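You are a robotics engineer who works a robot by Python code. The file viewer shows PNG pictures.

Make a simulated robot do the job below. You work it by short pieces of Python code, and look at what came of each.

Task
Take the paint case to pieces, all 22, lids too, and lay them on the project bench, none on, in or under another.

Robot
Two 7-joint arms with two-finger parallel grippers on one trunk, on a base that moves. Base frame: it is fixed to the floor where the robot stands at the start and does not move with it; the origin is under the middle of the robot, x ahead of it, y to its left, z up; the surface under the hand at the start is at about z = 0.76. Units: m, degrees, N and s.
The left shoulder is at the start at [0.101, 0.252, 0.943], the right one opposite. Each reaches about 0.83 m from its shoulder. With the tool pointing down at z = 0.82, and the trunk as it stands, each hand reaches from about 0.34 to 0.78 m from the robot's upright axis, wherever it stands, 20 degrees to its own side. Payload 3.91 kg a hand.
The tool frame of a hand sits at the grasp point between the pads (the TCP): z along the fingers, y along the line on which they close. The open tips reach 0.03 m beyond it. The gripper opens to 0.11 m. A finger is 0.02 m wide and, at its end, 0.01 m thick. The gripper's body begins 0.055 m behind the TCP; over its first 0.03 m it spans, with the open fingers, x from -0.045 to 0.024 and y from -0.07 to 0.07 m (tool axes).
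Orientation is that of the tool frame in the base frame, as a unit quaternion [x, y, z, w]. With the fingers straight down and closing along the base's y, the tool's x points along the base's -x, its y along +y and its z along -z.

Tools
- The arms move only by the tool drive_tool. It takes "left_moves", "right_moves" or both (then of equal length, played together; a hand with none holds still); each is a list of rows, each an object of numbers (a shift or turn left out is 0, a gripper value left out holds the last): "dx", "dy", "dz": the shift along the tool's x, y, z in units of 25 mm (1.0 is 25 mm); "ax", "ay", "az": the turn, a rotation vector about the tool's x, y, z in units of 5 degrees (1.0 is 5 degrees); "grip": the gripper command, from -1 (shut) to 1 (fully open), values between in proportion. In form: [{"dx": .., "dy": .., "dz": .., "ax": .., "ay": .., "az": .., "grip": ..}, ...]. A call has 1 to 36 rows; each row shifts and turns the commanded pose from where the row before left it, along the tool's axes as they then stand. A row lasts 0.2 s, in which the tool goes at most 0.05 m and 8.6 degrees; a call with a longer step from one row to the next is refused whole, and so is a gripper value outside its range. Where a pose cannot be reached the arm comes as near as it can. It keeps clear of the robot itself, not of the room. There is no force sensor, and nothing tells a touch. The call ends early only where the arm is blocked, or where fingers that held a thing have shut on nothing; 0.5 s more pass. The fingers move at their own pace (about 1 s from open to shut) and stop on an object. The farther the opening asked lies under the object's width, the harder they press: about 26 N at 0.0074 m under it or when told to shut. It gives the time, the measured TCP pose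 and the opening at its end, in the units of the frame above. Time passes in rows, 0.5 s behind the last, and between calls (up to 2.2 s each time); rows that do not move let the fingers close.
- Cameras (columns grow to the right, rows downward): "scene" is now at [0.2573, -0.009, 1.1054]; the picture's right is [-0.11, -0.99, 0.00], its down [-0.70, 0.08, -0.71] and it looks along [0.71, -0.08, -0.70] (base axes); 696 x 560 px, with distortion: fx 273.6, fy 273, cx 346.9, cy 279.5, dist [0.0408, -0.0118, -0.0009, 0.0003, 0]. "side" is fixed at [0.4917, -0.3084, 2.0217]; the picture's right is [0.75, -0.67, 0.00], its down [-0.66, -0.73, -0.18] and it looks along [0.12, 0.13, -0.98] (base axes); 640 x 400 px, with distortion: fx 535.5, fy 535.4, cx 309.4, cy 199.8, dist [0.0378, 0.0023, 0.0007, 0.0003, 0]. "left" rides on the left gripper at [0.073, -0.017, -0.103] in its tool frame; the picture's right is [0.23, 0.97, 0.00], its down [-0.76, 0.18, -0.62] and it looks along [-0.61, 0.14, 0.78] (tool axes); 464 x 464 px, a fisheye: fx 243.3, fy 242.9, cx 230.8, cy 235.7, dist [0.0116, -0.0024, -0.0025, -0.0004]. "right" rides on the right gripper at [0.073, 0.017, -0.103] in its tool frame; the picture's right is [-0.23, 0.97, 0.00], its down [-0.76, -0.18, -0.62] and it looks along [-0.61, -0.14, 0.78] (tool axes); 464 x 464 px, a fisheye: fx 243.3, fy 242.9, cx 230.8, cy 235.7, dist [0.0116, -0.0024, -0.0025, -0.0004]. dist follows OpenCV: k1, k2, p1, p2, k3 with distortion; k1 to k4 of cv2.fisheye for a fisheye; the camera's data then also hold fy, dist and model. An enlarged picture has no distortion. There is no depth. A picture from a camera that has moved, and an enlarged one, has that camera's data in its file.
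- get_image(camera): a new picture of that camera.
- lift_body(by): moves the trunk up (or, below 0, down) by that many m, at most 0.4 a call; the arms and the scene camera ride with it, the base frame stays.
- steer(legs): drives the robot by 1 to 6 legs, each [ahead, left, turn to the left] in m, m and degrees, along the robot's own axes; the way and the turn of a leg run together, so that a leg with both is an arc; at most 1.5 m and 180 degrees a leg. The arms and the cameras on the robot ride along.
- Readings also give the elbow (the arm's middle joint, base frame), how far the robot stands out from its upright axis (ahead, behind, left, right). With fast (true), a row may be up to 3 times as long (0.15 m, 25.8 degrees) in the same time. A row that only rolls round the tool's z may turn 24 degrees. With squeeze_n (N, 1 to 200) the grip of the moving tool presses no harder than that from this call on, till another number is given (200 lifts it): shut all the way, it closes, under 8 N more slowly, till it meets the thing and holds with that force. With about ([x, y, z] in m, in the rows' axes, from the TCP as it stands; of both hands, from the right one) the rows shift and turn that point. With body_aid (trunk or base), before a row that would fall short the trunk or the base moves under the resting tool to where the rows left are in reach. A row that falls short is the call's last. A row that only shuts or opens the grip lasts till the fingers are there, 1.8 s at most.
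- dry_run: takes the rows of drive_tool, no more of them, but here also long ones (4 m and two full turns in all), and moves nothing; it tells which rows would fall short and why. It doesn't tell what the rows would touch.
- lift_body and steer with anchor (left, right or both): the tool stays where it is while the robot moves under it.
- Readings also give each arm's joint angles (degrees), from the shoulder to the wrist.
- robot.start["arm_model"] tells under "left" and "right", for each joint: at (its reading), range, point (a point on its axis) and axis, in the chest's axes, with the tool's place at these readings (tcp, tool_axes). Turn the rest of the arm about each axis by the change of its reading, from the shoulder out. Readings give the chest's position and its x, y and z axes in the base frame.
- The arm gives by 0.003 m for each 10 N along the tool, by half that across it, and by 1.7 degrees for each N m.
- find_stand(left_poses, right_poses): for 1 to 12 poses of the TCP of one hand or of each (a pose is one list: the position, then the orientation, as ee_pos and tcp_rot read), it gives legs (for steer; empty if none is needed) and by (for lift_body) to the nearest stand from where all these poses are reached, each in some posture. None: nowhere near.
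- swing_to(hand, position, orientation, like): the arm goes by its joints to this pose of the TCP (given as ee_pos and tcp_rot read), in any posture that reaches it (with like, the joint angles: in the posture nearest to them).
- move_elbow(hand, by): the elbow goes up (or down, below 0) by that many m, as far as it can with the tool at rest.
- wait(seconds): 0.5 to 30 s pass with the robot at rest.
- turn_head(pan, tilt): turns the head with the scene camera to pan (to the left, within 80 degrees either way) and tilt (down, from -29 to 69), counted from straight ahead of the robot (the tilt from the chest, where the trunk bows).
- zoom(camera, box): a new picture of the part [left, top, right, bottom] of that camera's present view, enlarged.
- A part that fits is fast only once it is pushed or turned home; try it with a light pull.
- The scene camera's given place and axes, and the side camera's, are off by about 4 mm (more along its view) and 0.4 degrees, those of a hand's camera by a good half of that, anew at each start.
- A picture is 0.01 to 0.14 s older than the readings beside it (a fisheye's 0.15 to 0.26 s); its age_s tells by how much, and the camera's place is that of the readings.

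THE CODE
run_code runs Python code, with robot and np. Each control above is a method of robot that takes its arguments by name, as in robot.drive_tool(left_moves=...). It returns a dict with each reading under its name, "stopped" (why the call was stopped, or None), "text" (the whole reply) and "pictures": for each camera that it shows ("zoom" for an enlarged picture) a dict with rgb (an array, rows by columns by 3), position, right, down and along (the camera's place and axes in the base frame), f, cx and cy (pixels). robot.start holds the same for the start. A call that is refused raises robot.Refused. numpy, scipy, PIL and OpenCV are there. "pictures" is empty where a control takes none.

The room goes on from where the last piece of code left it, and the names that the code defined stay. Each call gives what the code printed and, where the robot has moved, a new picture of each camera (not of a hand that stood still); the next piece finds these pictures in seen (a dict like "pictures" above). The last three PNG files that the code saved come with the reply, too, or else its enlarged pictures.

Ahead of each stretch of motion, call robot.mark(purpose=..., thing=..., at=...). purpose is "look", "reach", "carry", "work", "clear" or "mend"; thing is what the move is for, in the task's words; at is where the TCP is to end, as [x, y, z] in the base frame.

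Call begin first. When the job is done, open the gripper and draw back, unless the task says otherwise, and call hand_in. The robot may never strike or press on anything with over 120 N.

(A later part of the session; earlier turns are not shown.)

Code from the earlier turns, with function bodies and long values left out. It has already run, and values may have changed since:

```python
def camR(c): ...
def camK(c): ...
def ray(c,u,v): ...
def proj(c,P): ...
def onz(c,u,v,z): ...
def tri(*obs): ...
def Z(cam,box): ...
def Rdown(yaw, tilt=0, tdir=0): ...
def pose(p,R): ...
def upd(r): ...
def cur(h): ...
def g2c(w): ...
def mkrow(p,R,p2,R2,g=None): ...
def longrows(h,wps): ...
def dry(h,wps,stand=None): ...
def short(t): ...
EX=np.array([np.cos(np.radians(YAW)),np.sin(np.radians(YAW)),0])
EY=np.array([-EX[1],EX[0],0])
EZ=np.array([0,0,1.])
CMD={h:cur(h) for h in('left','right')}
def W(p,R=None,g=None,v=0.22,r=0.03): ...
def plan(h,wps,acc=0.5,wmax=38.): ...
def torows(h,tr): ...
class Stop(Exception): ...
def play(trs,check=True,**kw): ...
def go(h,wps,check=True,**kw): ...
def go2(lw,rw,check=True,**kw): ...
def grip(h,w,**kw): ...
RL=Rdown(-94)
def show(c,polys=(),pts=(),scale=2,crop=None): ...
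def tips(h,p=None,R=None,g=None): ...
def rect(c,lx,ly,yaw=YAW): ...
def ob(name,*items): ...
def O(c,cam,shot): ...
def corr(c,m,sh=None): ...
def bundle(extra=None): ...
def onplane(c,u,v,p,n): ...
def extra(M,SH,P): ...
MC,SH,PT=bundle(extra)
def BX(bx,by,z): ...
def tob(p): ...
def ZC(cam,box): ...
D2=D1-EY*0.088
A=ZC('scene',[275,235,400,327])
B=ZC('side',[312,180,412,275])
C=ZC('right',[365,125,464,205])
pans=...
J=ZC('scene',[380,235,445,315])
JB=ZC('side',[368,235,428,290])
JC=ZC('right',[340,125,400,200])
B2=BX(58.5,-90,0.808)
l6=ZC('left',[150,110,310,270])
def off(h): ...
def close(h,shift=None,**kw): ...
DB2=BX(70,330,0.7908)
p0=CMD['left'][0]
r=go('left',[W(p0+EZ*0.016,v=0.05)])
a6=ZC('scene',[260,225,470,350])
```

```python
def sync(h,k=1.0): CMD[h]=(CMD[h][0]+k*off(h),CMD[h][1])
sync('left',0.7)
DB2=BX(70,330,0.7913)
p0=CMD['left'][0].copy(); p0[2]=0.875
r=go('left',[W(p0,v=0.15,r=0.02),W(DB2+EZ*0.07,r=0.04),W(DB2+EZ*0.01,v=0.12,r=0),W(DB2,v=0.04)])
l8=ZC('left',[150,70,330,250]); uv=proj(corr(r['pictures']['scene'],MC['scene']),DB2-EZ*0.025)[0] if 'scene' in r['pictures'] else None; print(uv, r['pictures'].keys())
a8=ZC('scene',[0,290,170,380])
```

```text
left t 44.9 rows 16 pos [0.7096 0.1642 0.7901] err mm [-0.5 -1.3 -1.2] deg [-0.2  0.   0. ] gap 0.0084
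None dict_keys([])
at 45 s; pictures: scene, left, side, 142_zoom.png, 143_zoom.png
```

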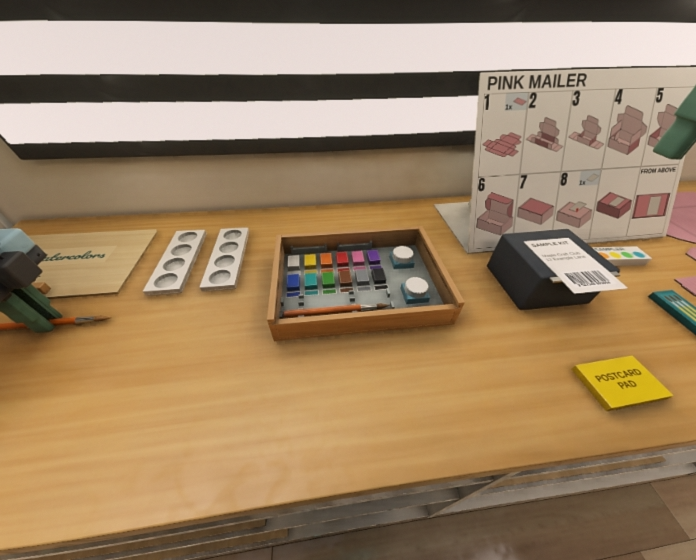

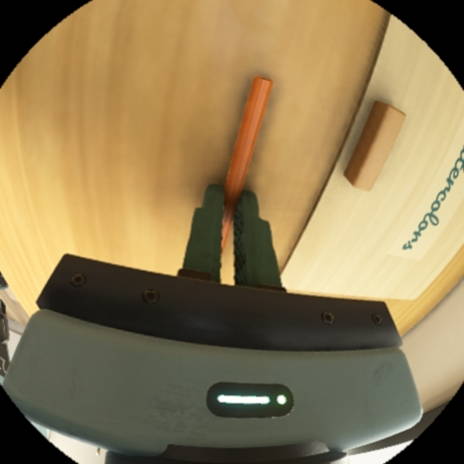

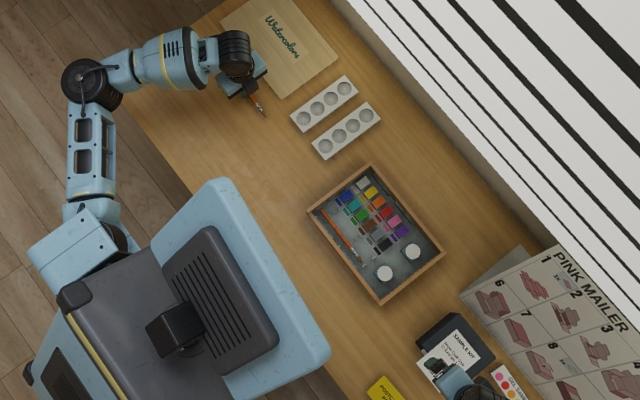

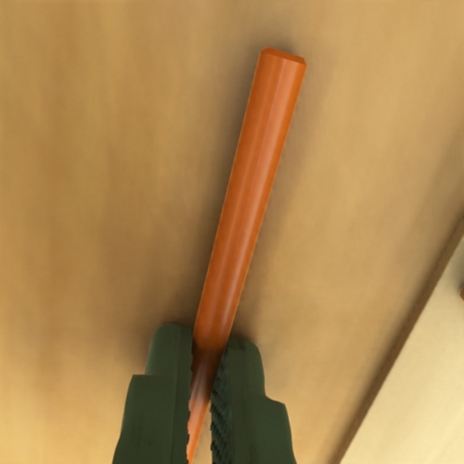

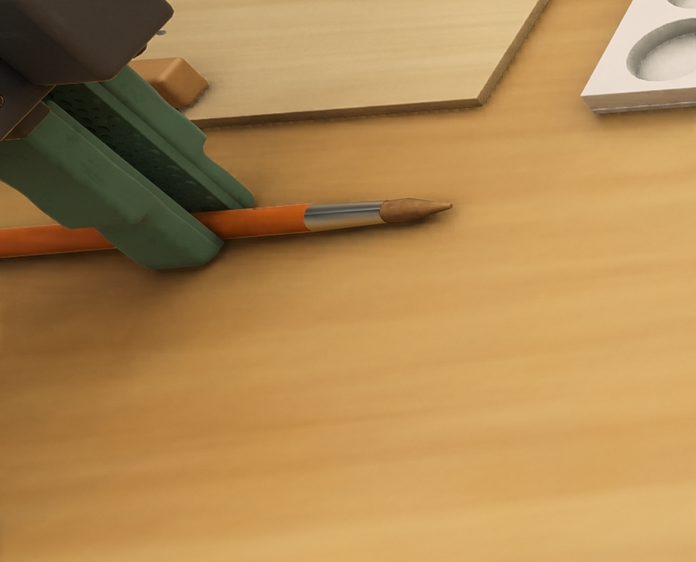

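```python
robot.mark(purpose='clear',thing='rear brush of the paint case',at=(DB2+EZ*0.06).tolist())
grip('left',0.017)
a9=ZC('scene',[0,290,170,380])
B1=BX(32.5,-98.5,0.809)
robot.mark(purpose='reach',thing='front brush of the paint case',at=B1.tolist())
r=go('left',[W(DB2+EZ*0.075,v=0.15,r=0.035),W(B1+EZ*0.06,RL,r=0.02),W(B1+EZ*0.017,v=0.1)])
l6=ZC('left',[150,110,310,270]); show(l6,tips('left')+[rect(BX(31,-96,0.7825),0.009,0.16),rect(BX(11.7,-56,0.788),0.0055,0.064)],scale=2)
print(tob(cur('left')[0])); show(a9,scale=1)
```

```text
left t 45.4 rows 1 pos [0.7096 0.1651 0.7901] err mm [-0.5 -0.4 -1.2] deg [-0.2  0.   0. ] gap 0.0167
left t 49.1 rows 16 pos [ 0.6431 -0.2601  0.8246] err mm [ 0.3 -0.8 -1.4] deg [-0.2  0.   0. ] gap 0.0167
[ 32.8 -99.3 824.6]
at 49 s; pictures: scene, left, side, v011.png, v012.png
```

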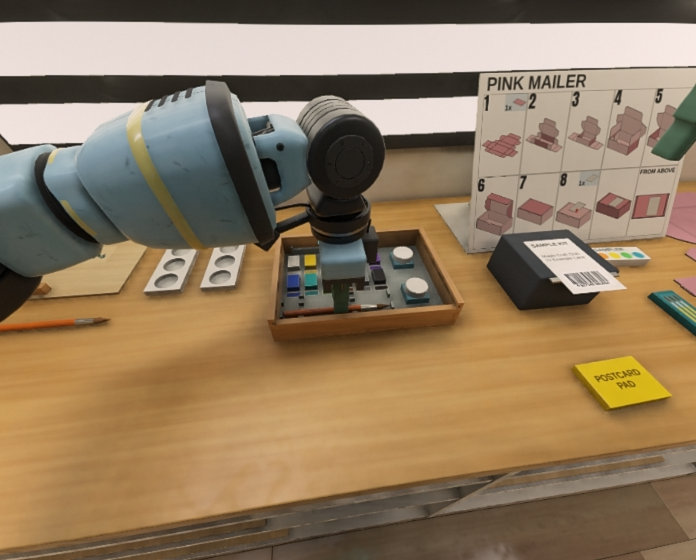

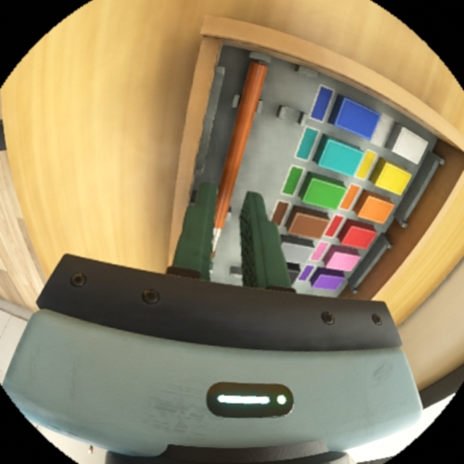

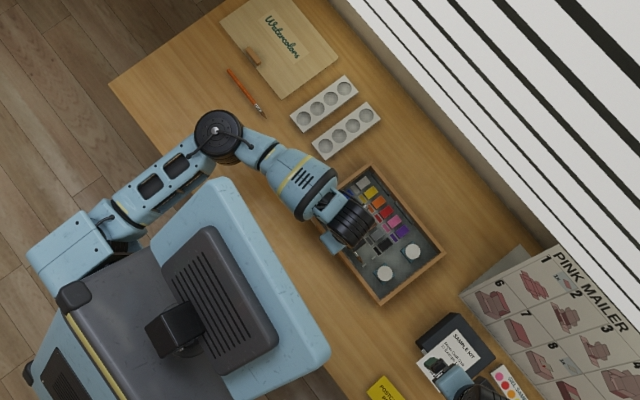

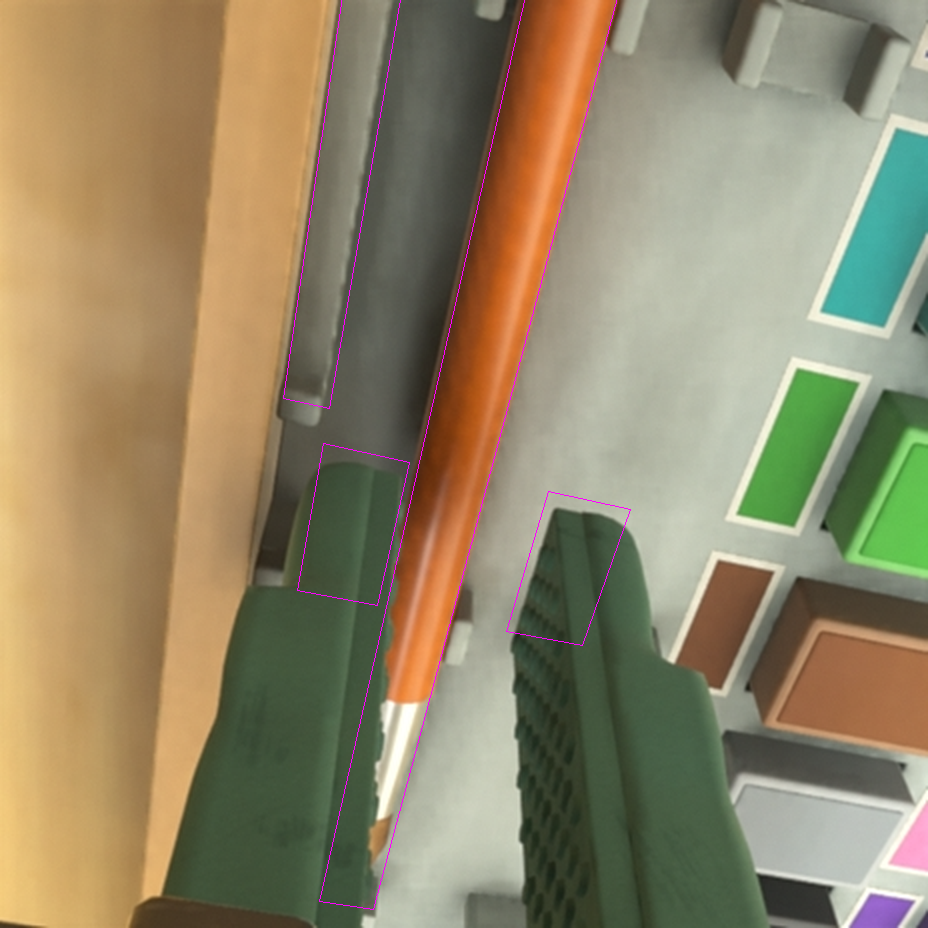

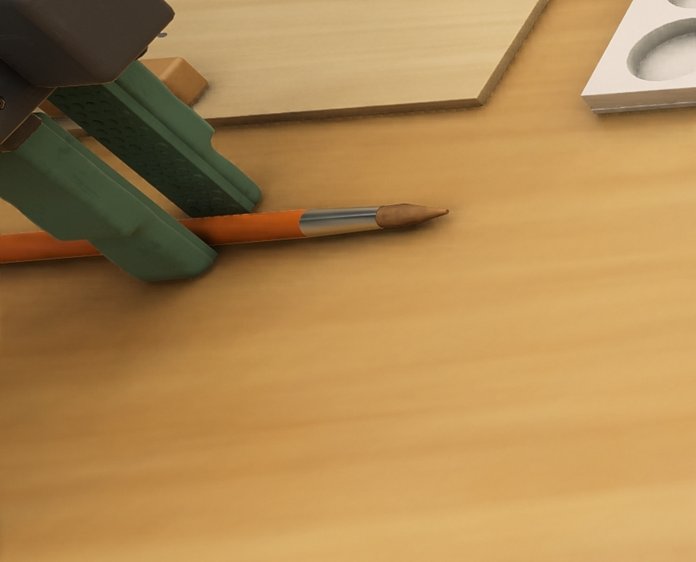

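```python
sync('left')
r=go('left',[W(BX(32,-99,0.809),v=0.05)])
d=tob(cur('left')[0]); print(d)
r=close('left',EX*(30.8-d[0])/1000)
l7=ZC('left',[150,110,310,270])
assert 0.005<r['left_finger_gap']<0.011
zg=cur('left')[0][2]; sync('left',0.7)
DB1=BX(10,322,zg-0.0187)
robot.mark(purpose='carry',thing='front brush of the paint case',at=DB1.tolist())
p0=CMD['left'][0].copy(); p1=p0.copy(); p1[2]=0.875
r=go('left',[W(p0+EZ*0.012,v=0.05,r=0),W(p1,v=0.15,r=0.02),W(DB1+EZ*0.07,r=0.04),W(DB1+EZ*0.01,v=0.12,r=0),W(DB1,v=0.04)])
a8=ZC('scene',[0,310,170,400])
A=ZC('scene',[280,240,345,300])
```

```text
left t 50.1 rows 3 pos [ 0.6423 -0.2591  0.8099] err mm [-0.   0.7  0.9] deg [-0.2  0.   0. ] gap 0.0167
[ 31.9 -98.3 809.9]
left t 50.8 rows 2 pos [ 0.642  -0.2573  0.809 ] err mm [0.8 2.4 0. ] deg [-0.2  0.   0. ] gap 0.0084
left t 54.7 rows 18 pos [0.6497 0.1613 0.7913] err mm [-0.  -0.4  1. ] deg [-0.2  0.   0.1] gap 0.0084
at 55 s; pictures: scene, left, side, 154_zoom.png, 157_zoom.png, 158_zoom.png
```

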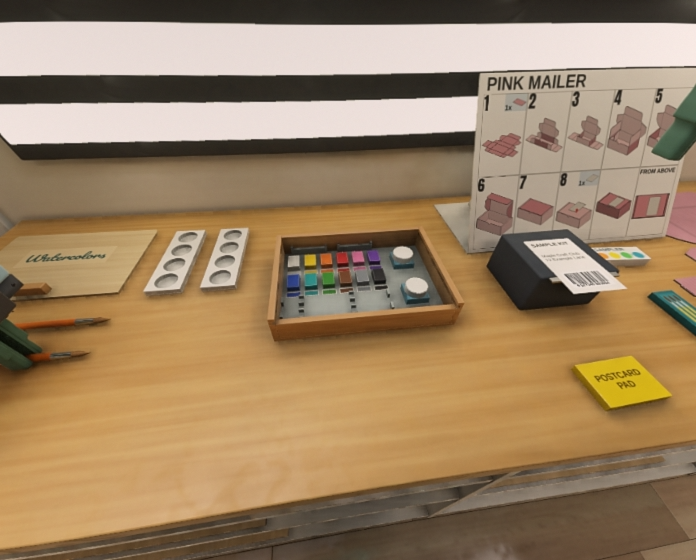

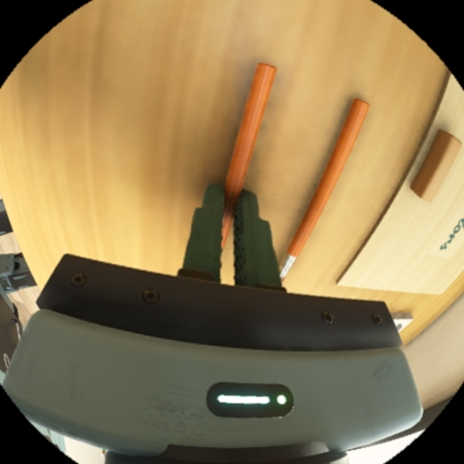

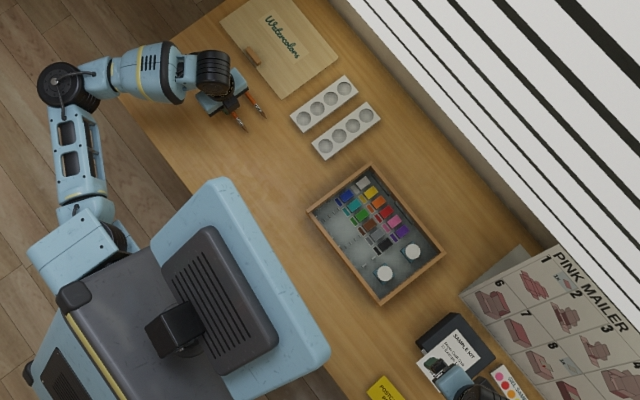

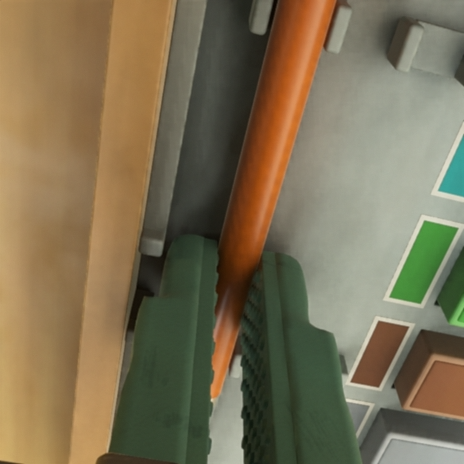

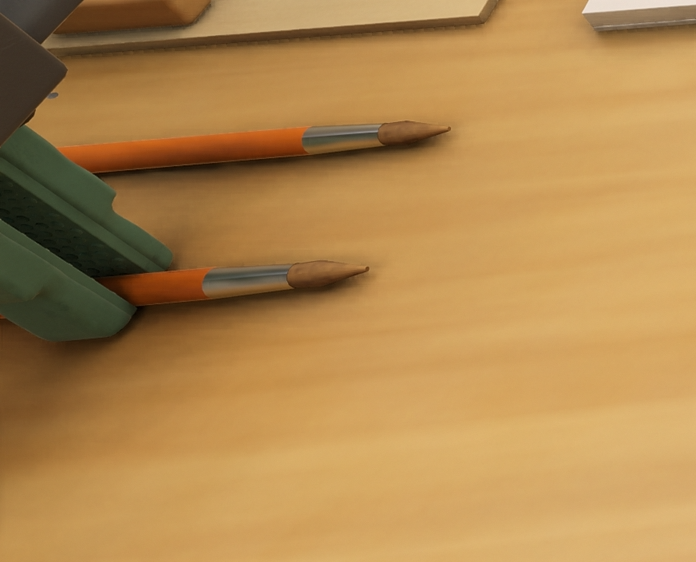

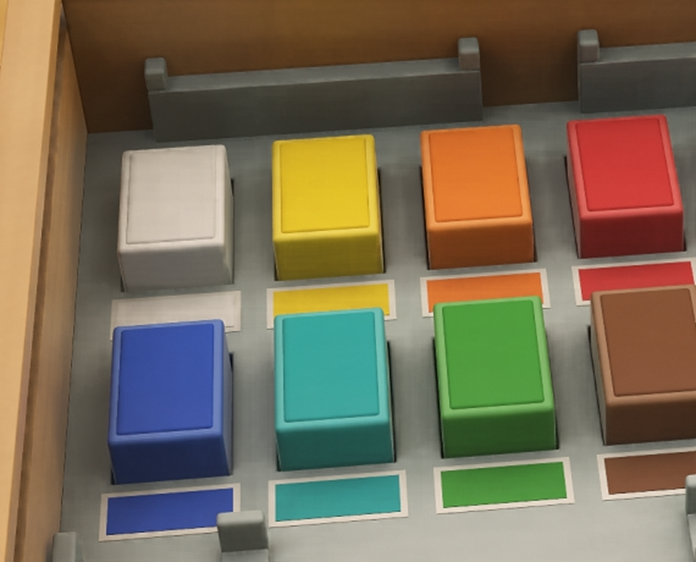

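```python
robot.mark(purpose='clear',thing='front brush of the paint case',at=(DB1+EZ*0.06).tolist())
grip('left',0.017)
COL=[-28.6,-57.4,-86.2,-115.0,-143.8,-172.6]
PAN={n:(149.0,COL[i]) for i,n in enumerate(['white','yellow','orange','red','pink','purple'])}
PAN.update({n:(98.7,COL[i]) for i,n in enumerate(['blue','teal','green','brown','grey','black'])})
G=BX(*PAN['blue'],0.8075)
robot.mark(purpose='reach',thing='blue paint pan',at=G.tolist())
r=go('left',[W(DB1+EZ*0.075,g=0.039,v=0.15,r=0.035),W(G+EZ*0.06,RL,r=0.02),W(G,v=0.08)])
l6=ZC('left',[150,110,310,270]); show(l6,tips('left')+[rect(BX(*PAN['blue'],0.7855),0.03,0.021)],scale=1)
print(tob(cur('left')[0]))
l7=ZC('left',[270,150,390,270]); show(l7,[rect(BX(*PAN['white'],0.7855),0.03,0.021)],scale=2)
```

```text
left t 55.3 rows 1 pos [0.6491 0.1609 0.7887] err mm [-0.6 -0.8 -1.6] deg [-0.2  0.   0.1] gap 0.0166
left t 59.5 rows 16 pos [ 0.7132 -0.1961  0.8084] err mm [-0.6 -1.9  0.9] deg [-0.1 -0.1  0.1] gap 0.0385
[ 98.3 -30.5 808.4]
at 59 s; pictures: scene, left, side, v013.png, v014.png
```

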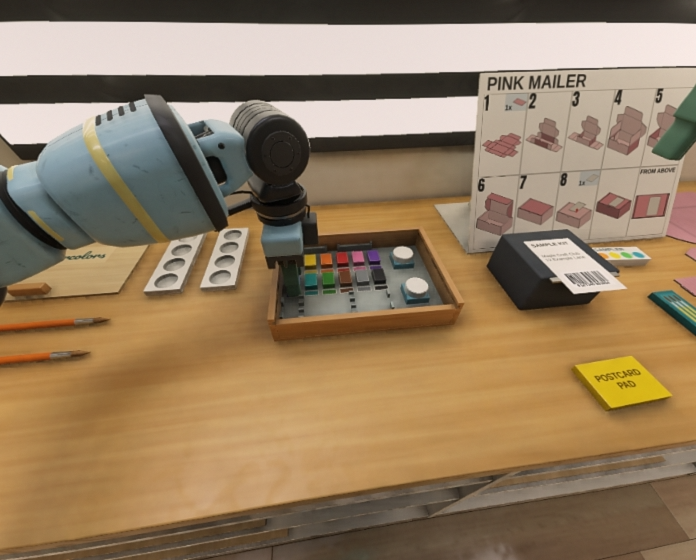

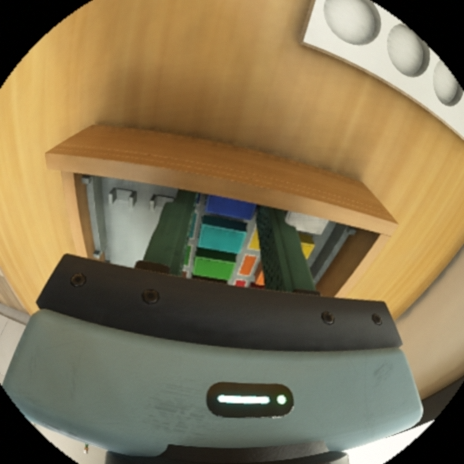

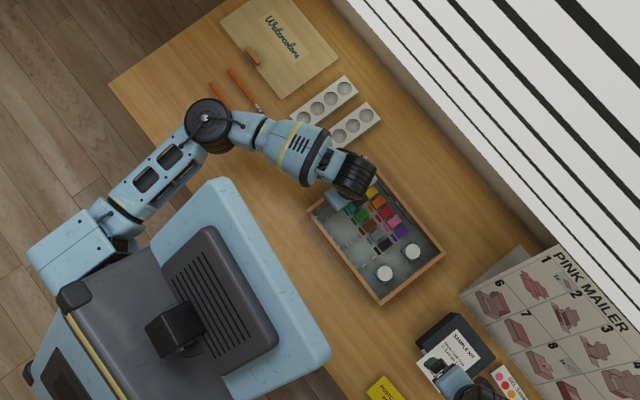

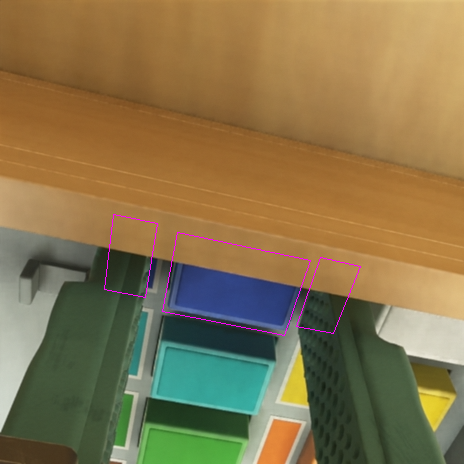

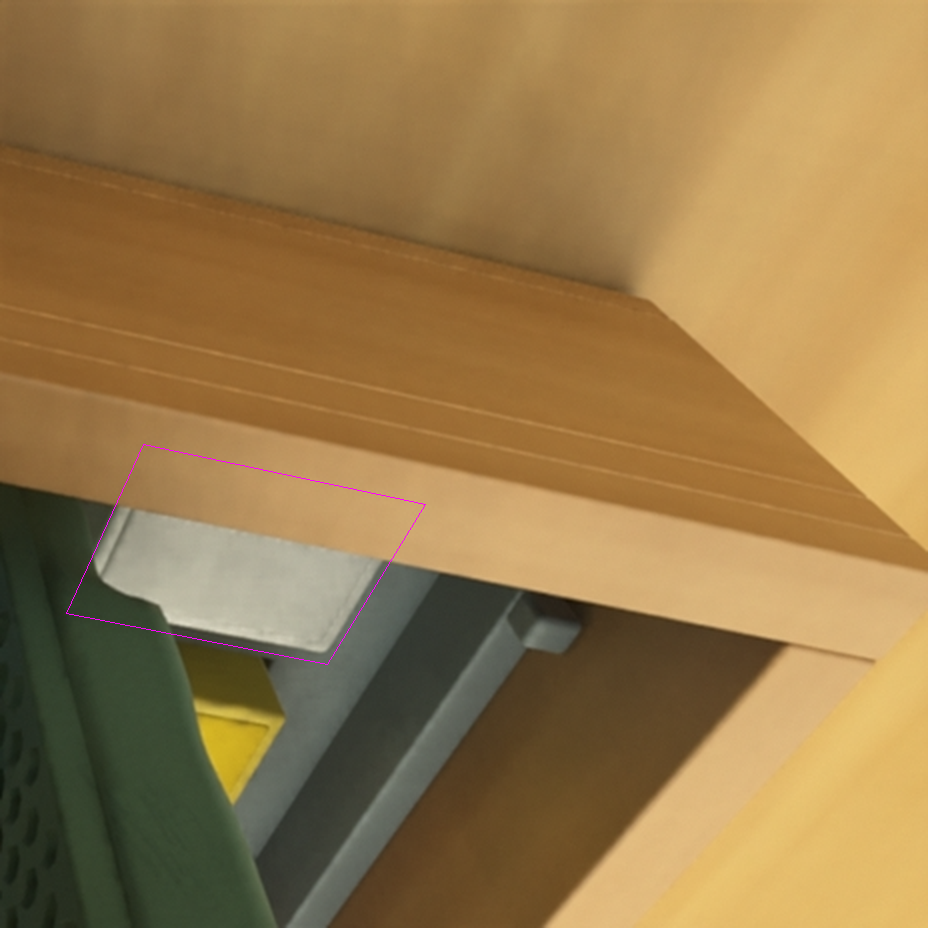

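```python
for uv,z in [((440,574),.7745),((260,858),.7745),((522,592),.788),((288,926),.788),((381,562),.785),((328,648),.785),((285,720),.785),((267,660),.7745),((578,640),.788),((330,926),.788),((785,643),.812)]:
    print(uv,tob(onz(l7,uv[0]/2-.5,uv[1]/2-.5,z)))
r=close('left'); assert 0.025<r['left_finger_gap']<0.033
DP=BX(-10,185,0.812)
robot.mark(purpose='carry',thing='blue paint pan',at=BX(-10,185,0.80).tolist())
p0=CMD['left'][0].copy(); p1=p0.copy(); p1[2]=0.885
r=go('left',[W(p0+EZ*0.012,v=0.05,r=0),W(p1,v=0.15,r=0.02),W(DP+EZ*0.06,r=0.04),W(DP,v=0.1)])
def lookat(cam,P,half=40):
    c=corr(robot.get_image(camera=cam)['pictures'][cam],MC[cam]); u,v=proj(c,P)[0]; H,Wd=c['rgb'].shape[:2]
    u=float(np.clip(u,half,Wd-half)); v=float(np.clip(v,half,H-half)); return ZC(cam,[u-half,v-half,u+half,v+half])
a8=lookat('scene',DP-EZ*0.03,35); l8=ZC('left',[170,130,290,250]); A=ZC('scene',[280,240,345,300])
```

```text
(440, 574) [177.7 -31.6 774.5]
(260, 858) [178.  -78.8 774.5]
(522, 592) [177.3 -24.2 788. ]
(288, 926) [176.9 -77.  788. ]
(381, 562) [163.4 -25.8 785. ]
(328, 648) [163.4 -37.4 785. ]
(285, 720) [163.4 -47.9 785. ]
(267, 660) [164.1 -47.5 774.5]
(578, 640) [186.4 -28.5 788. ]
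(330, 926) [182.  -75.8 788. ]
(785, 643) [182.7 -10.5 812. ]
left t 60.0 rows 1 pos [ 0.7141 -0.1961  0.8089] err mm [ 0.3 -1.9  1.4] deg [-0.1 -0.2  0. ] gap 0.0288
left t 63.0 rows 13 pos [0.6208 0.0245 0.8138] err mm [ 0.6 -1.9  1.8] deg [-0.1 -0.2  0. ] gap 0.0288
at 63 s; pictures: scene, left, side, 170_zoom.png, 171_zoom.png, 172_zoom.png
```

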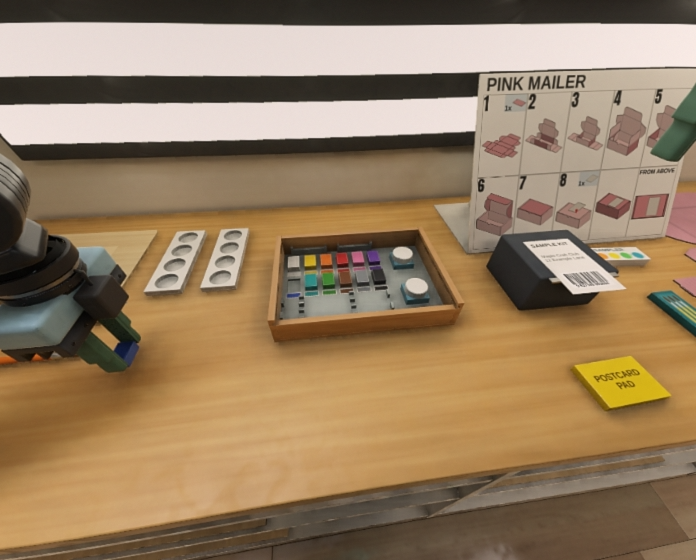

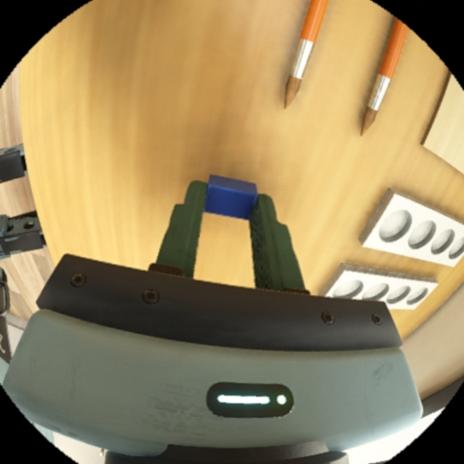

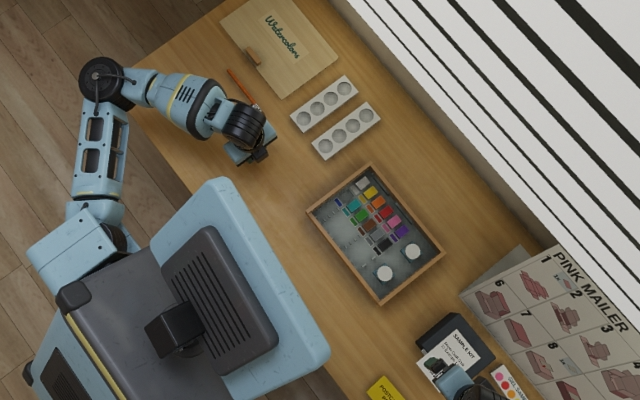

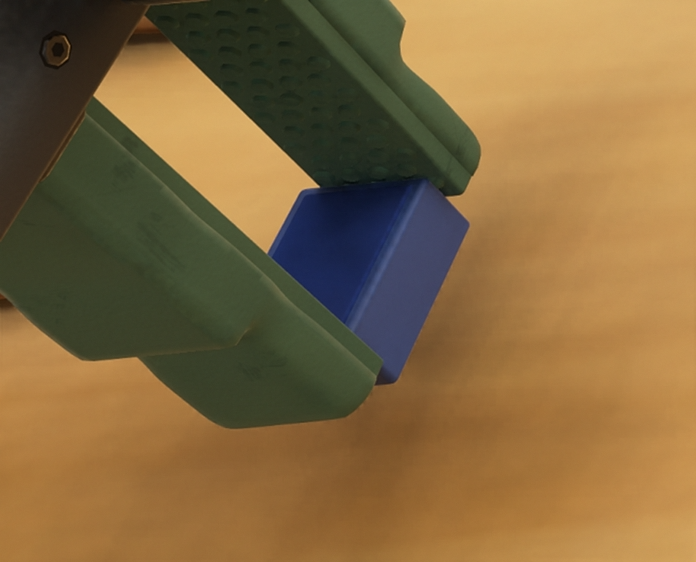

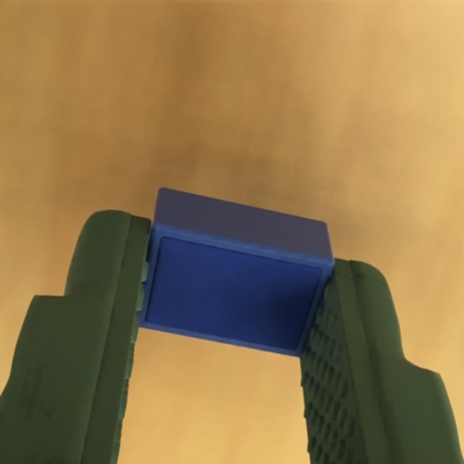

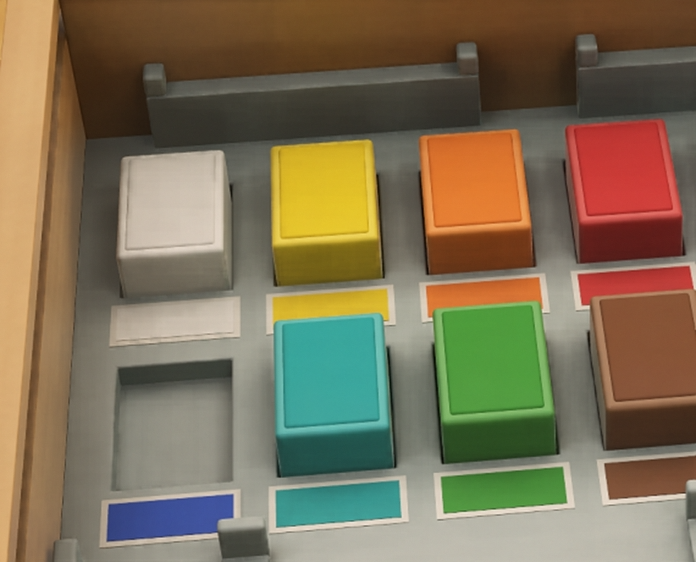

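```python
p,R=cur('left')
def tot(h,P): 
    p,R=cur(h); return np.round(R.inv().apply(P-p)*1000,1)
print('far-right top',tot('left',tri((a8,426,178),(l8,299,356))[0]),'far-left top',tot('left',tri((a8,301,190),(l8,334,264))[0]))
t=tri((a8,301,190),(l8,334,264))[0]
for uv in[(334,264),(327,223),(152,228),(160,187)]: print(tot('left',onplane(l8,*uv,t,R.apply([1,0,0]))))
t=tri((a8,426,178),(l8,299,356))[0]
for uv in[(426,178),(470,223),(394,383)]: print(tot('left',onplane(a8,*uv,t,R.apply([1,0,0]))))
t=onz(A,175,364,0.7745);print(tob(t),tob(onplane(A,175,381,t,EX)))
```

```text
far-right top [-8.2 12.6 25. ] far-left top [10.9 12.8 24.6]
[10.9 12.8 24.5]
[10.9 12.9 39.1]
[ 10.9 -16.7  23.7]
[ 10.9 -16.5  39. ]
[-8.2 13.  25. ]
[-8.2 13.1 38.8]
[ -8.2 -16.4  38.7]
[114.2 -28.  774.5] [114.2 -27.4 770.1]
at 63 s; pictures: none, as the robot has not moved
```

```python
def release(h,thing,w):
    robot.mark(purpose='clear',thing=thing,at=(CMD[h][0]+EZ*0.07).tolist()); return grip(h,w)
def reach(h,thing,G,R,g,stop=0.0,ztop=0.872):
    robot.mark(purpose='reach',thing=thing,at=G.tolist())
    p1=CMD[h][0].copy();p1[2]=ztop; p2=G.copy();p2[2]=ztop
    r=go(h,[W(p1,v=0.16,r=0.03),W(p2,R,g=g,r=0.022),W(G+EZ*stop,v=0.09)]); print('  at',tob(cur(h)[0])); return r
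def carry(h,thing,D,R=None,ztop=0.882):
    robot.mark(purpose='carry',thing=thing,at=D.tolist())
    p0=CMD[h][0].copy(); p1=p0.copy(); p1[2]=ztop; p2=D.copy(); p2[2]=ztop-0.006
    return go(h,[W(p0+EZ*0.008,v=0.05,r=0),W(p1,v=0.15,r=0.022),W(p2,R,r=0.03),W(D+EZ*0.008,v=0.13,r=0),W(D,v=0.04)])
def pan_take(h,name,dest,R=None):
    d=tob(cur(h)[0]); s=EX*(PAN[name][0]-d[0])/1000
    r=close(h,s if abs(s@EX)>0.0012 else None); assert 0.026<r[h+'_finger_gap']<0.032
    zg=0.5*(cur(h)[0][2]+CMD[h][0][2]); sync(h,0.5)
    r=carry(h,name+' paint pan',BX(*dest,zg-0.0105),R); assert 0.026<r[h+'_finger_gap']<0.032
sync('left',0.6)
go('left',[W(BX(-10,185,0.7983),v=0.05)])
release('left','blue paint pan',0.039)
reach('left','teal paint pan',BX(*PAN['teal'],0.8075),RL,0.039)
l6=ZC('left',[150,110,310,270])
pan_take('left','teal',(-10,130))
l8=ZC('left',[150,70,330,250]); a8=lookat('scene',BX(-10,150,0.77),50)
```

```text
left t 63.7 rows 2 pos [0.6197 0.027  0.7981] err mm [-0.5  0.6 -0.2] deg [-0.  -0.2  0. ] gap 0.0288
left t 64.3 rows 1 pos [0.6197 0.0269 0.7984] err mm [-0.5  0.5  0.1] deg [-0.  -0.2  0. ] gap 0.0389
left t 67.6 rows 14 pos [ 0.7119 -0.2245  0.807 ] err mm [ 0.1 -1.6 -0.5] deg [-0.1 -0.1  0. ] gap 0.0389
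  at [ 99.  -58.9 807. ]
left t 68.1 rows 1 pos [ 0.712  -0.2244  0.8068] err mm [ 0.2 -1.5 -0.7] deg [-0.  -0.2  0. ] gap 0.0289
left t 71.2 rows 13 pos [ 0.6155 -0.0285  0.796 ] err mm [-0.9 -0.1 -0.7] deg [-0.1 -0.1  0. ] gap 0.0289
at 71 s; pictures: scene, left, side, 179_zoom.png, 183_zoom.png, 185_zoom.png
```

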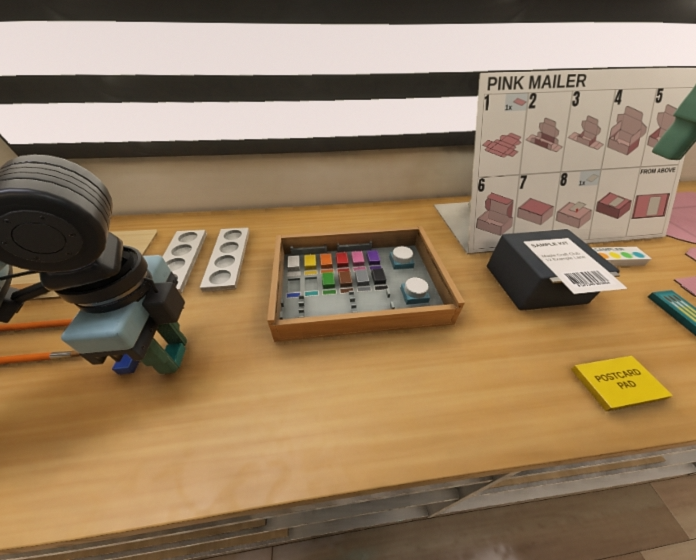

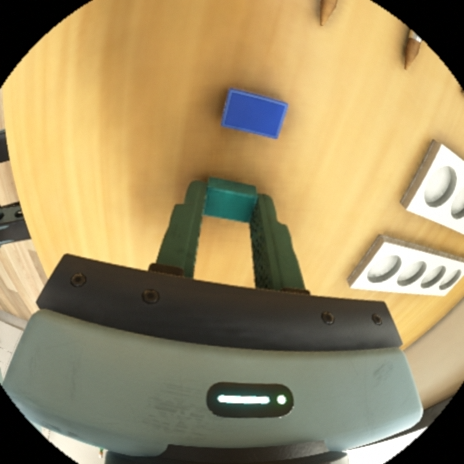

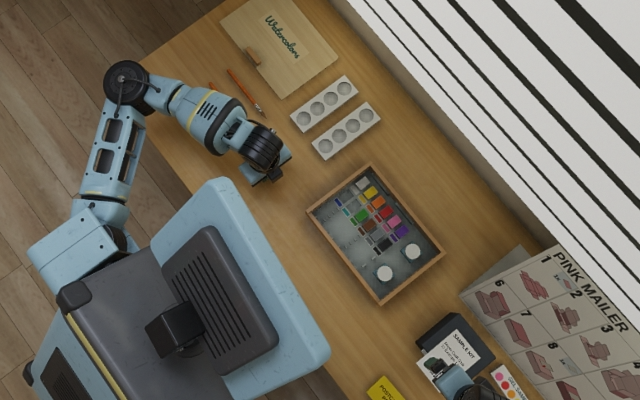

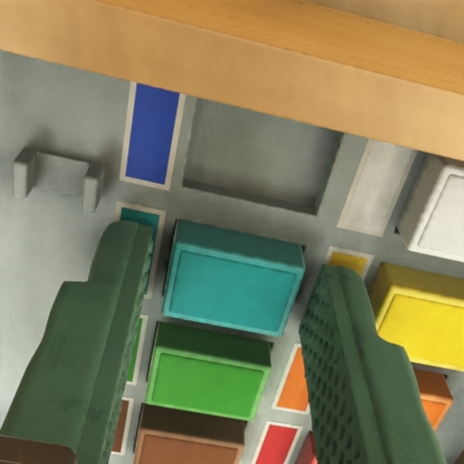

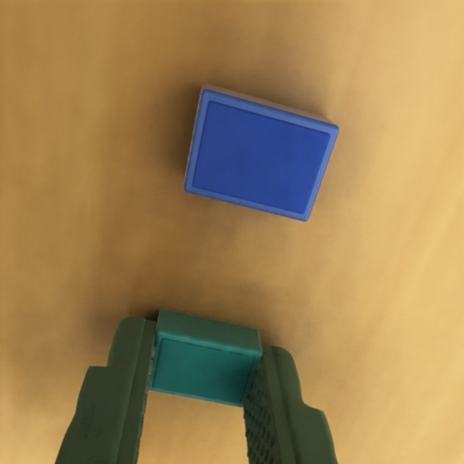

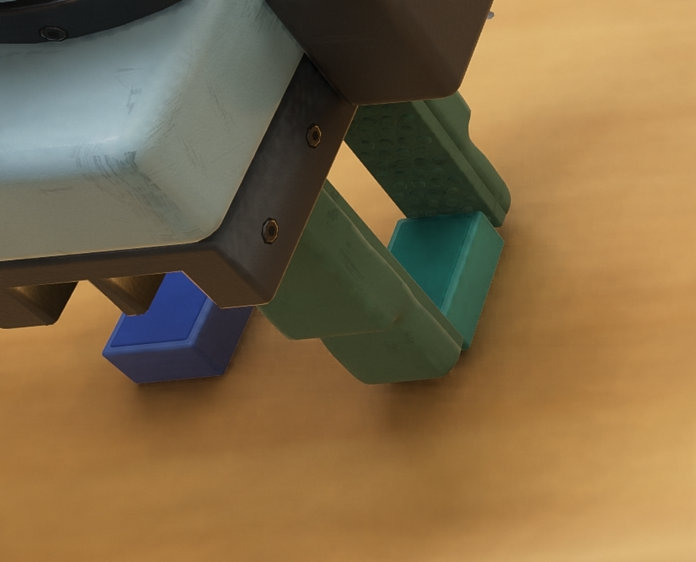

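```python
release('left','teal paint pan',0.039)
a9=lookat('scene',BX(-10,150,0.77),50)
reach('left','green paint pan',BX(*PAN['green'],0.8075)+EY*0.001,RL,0.039)
pan_take('left','green',(-10,75))
release('left','green paint pan',0.037)
def rear(h,name,R):
    reach(h,name+' paint pan',BX(146.8,PAN[name][1],0.8085),R,0.037,stop=0.0175)
    c=ZC(h,[185,130,305,250] if h=='left' else [160,130,280,250]); p,Rr=cur(h)
    show(c,tips(h)+[rect(BX(*PAN[name],0.7852),0.0295,0.0205),rect(BX(179.8,-99,0.788),0.005,0.15)],scale=2); return c
l6=rear('left','white',RL); show(a9,scale=1)
```

```text
left t 71.7 rows 1 pos [ 0.6156 -0.0285  0.7959] err mm [-0.8 -0.1 -0.8] deg [-0.1 -0.1  0. ] gap 0.0389
left t 74.7 rows 13 pos [ 0.7094 -0.2495  0.8094] err mm [-0.4  1.2  1.9] deg [-0.1 -0.1  0. ] gap 0.0389
  at [ 98.2 -84.1 809.4]
left t 75.2 rows 1 pos [ 0.7095 -0.2494  0.8094] err mm [-0.3  1.3  1.9] deg [-0.1 -0.1  0. ] gap 0.0289
left t 77.9 rows 12 pos [ 0.6113 -0.0834  0.7992] err mm [-1.3 -0.1  1.2] deg [-0.  -0.2  0. ] gap 0.0289
left t 78.6 rows 1 pos [ 0.6114 -0.0833  0.7982] err mm [-1.2 -0.   0.2] deg [-0.  -0.2  0. ] gap 0.0371
left t 81.1 rows 11 pos [ 0.7613 -0.1992  0.8247] err mm [-0.4 -1.6 -1.3] deg [-0.  -0.2  0. ] gap 0.0371
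  at [146.5 -30.3 824.7]
at 81 s; pictures: scene, left, side, v015.png, v016.png
```

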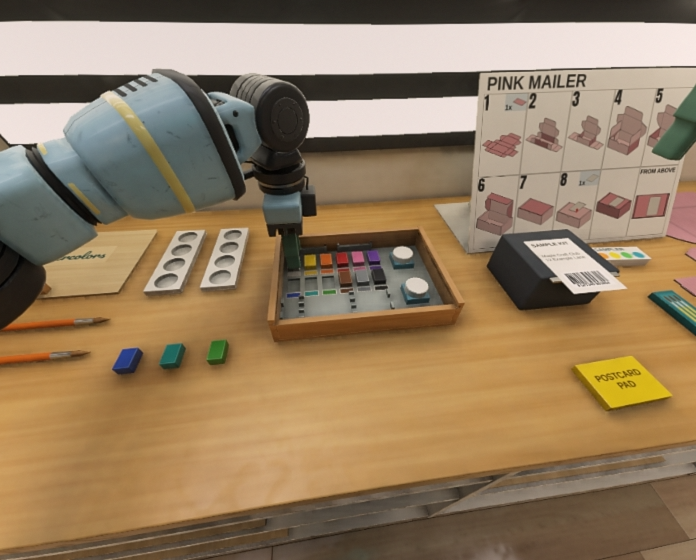

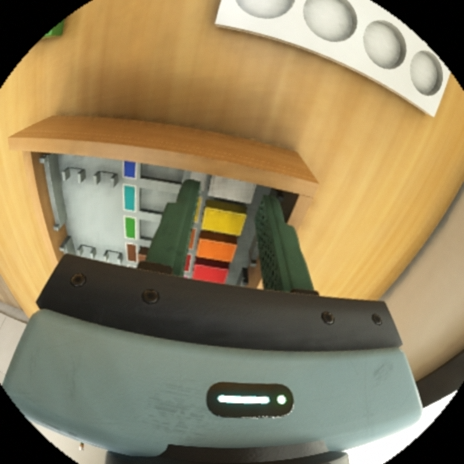

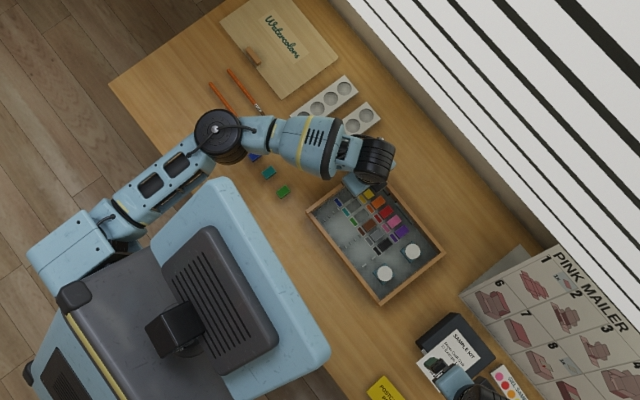

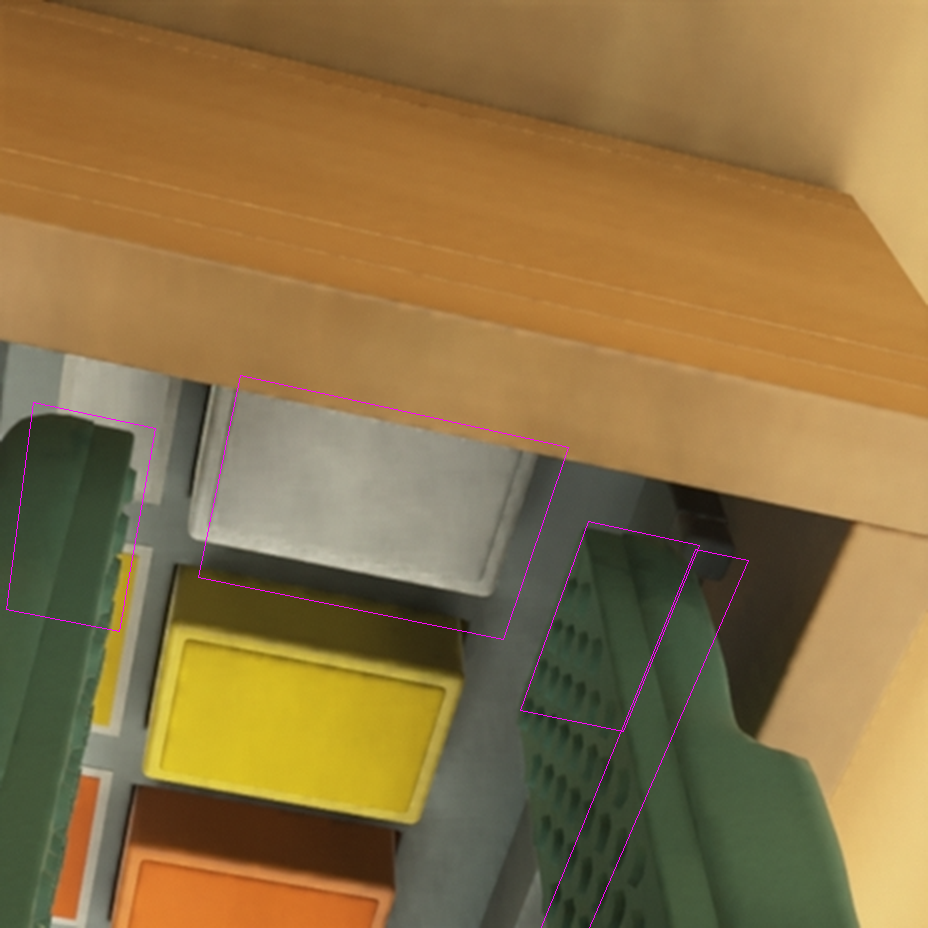

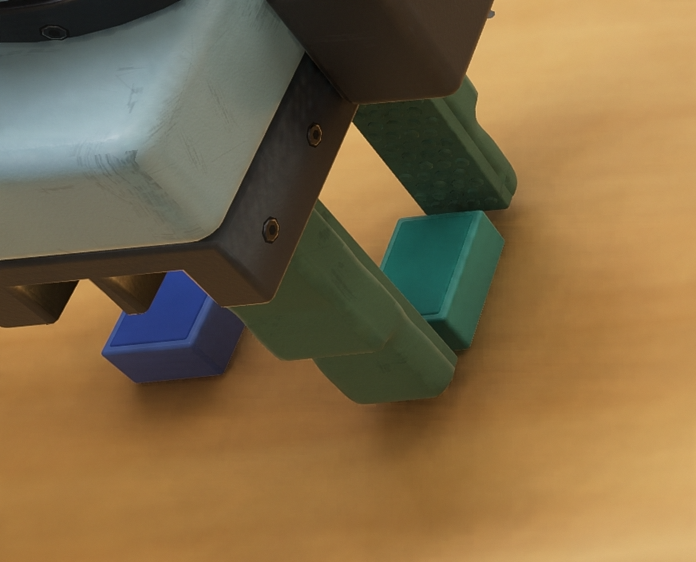

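```python
def m2(c,uv,z): return tob(onz(c,uv[0]/2-.5,uv[1]/2-.5,z))
for uv,z in [((538,456),.7845),((493,590),.7845),((209,386),.7845),((191,535),.7845),((464,680),.7845),((418,820),.7845),((145,772),.7845),((646,478),.7745),((484,926),.7745),((856,522),.812),((672,484),.788)]: print(uv,m2(l6,uv,z))
b=ZC('side',[290,150,460,320]); show(b,[rect(BX(96,-135.75,0.812),0.192,0.2715)],scale=2)
```

```text
(538, 456) [161.5 -20.1 784.5]
(493, 590) [161.5 -34.2 784.5]
(209, 386) [131.8 -20.2 784.5]
(191, 535) [132.8 -35.  784.5]
(464, 680) [161.5 -44.6 784.5]
(418, 820) [161.6 -62.6 784.5]
(145, 772) [132.9 -62.9 784.5]
(646, 478) [174.6 -24.5 774.5]
(484, 926) [175.4 -83.8 774.5]
(856, 522) [179.5  -7.2 812. ]
(672, 484) [173.  -18.4 788. ]
at 81 s; pictures: v017.png
```

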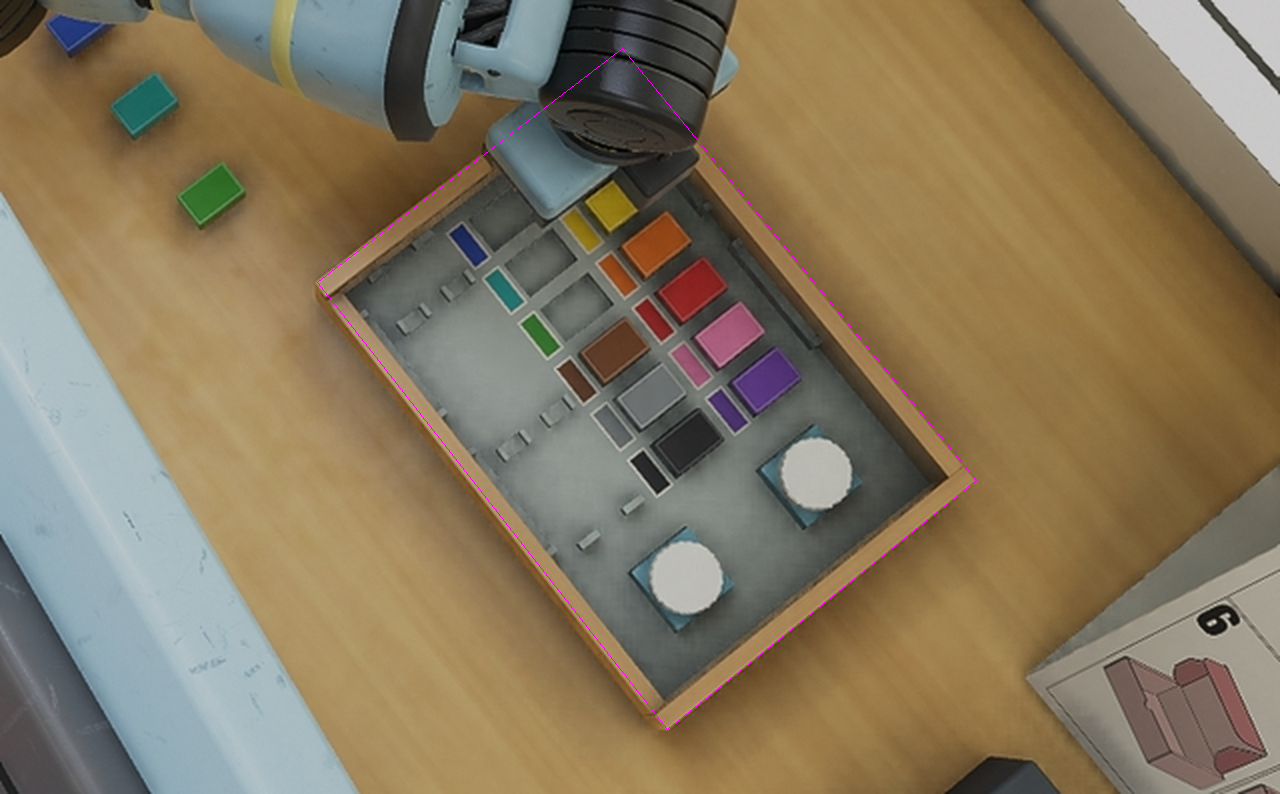

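```python
def down(h,dx,dy,z=0.8085):
    p=CMD[h][0]+EX*dx/1000+EY*dy/1000; dz=z-0.5*(CMD[h][0][2]+cur(h)[0][2])
    r=go(h,[W(p-EZ*0.002,v=0.03,r=0.002),W(p+EZ*dz,v=0.04)]); print('  at',tob(cur(h)[0]))
    c=ZC(h,[185,130,305,250] if h=='left' else [160,130,280,250]); return c
l6=down('left',-1.9,3.5); show(l6,tips('left')+[rect(BX(*PAN['white'],0.7852),0.0295,0.0205)],scale=2)
a6=lookat('scene',BX(*PAN['white'],0.78),30); show(a6,tips('left'),scale=1)
```

```text
left t 82.1 rows 3 pos [ 0.7601 -0.1946  0.8092] err mm [ 0.  -0.7  0.1] deg [-0.  -0.2  0. ] gap 0.0371
  at [144.9 -25.8 809.2]
at 82 s; pictures: scene, left, side, v018.png, v019.png
```

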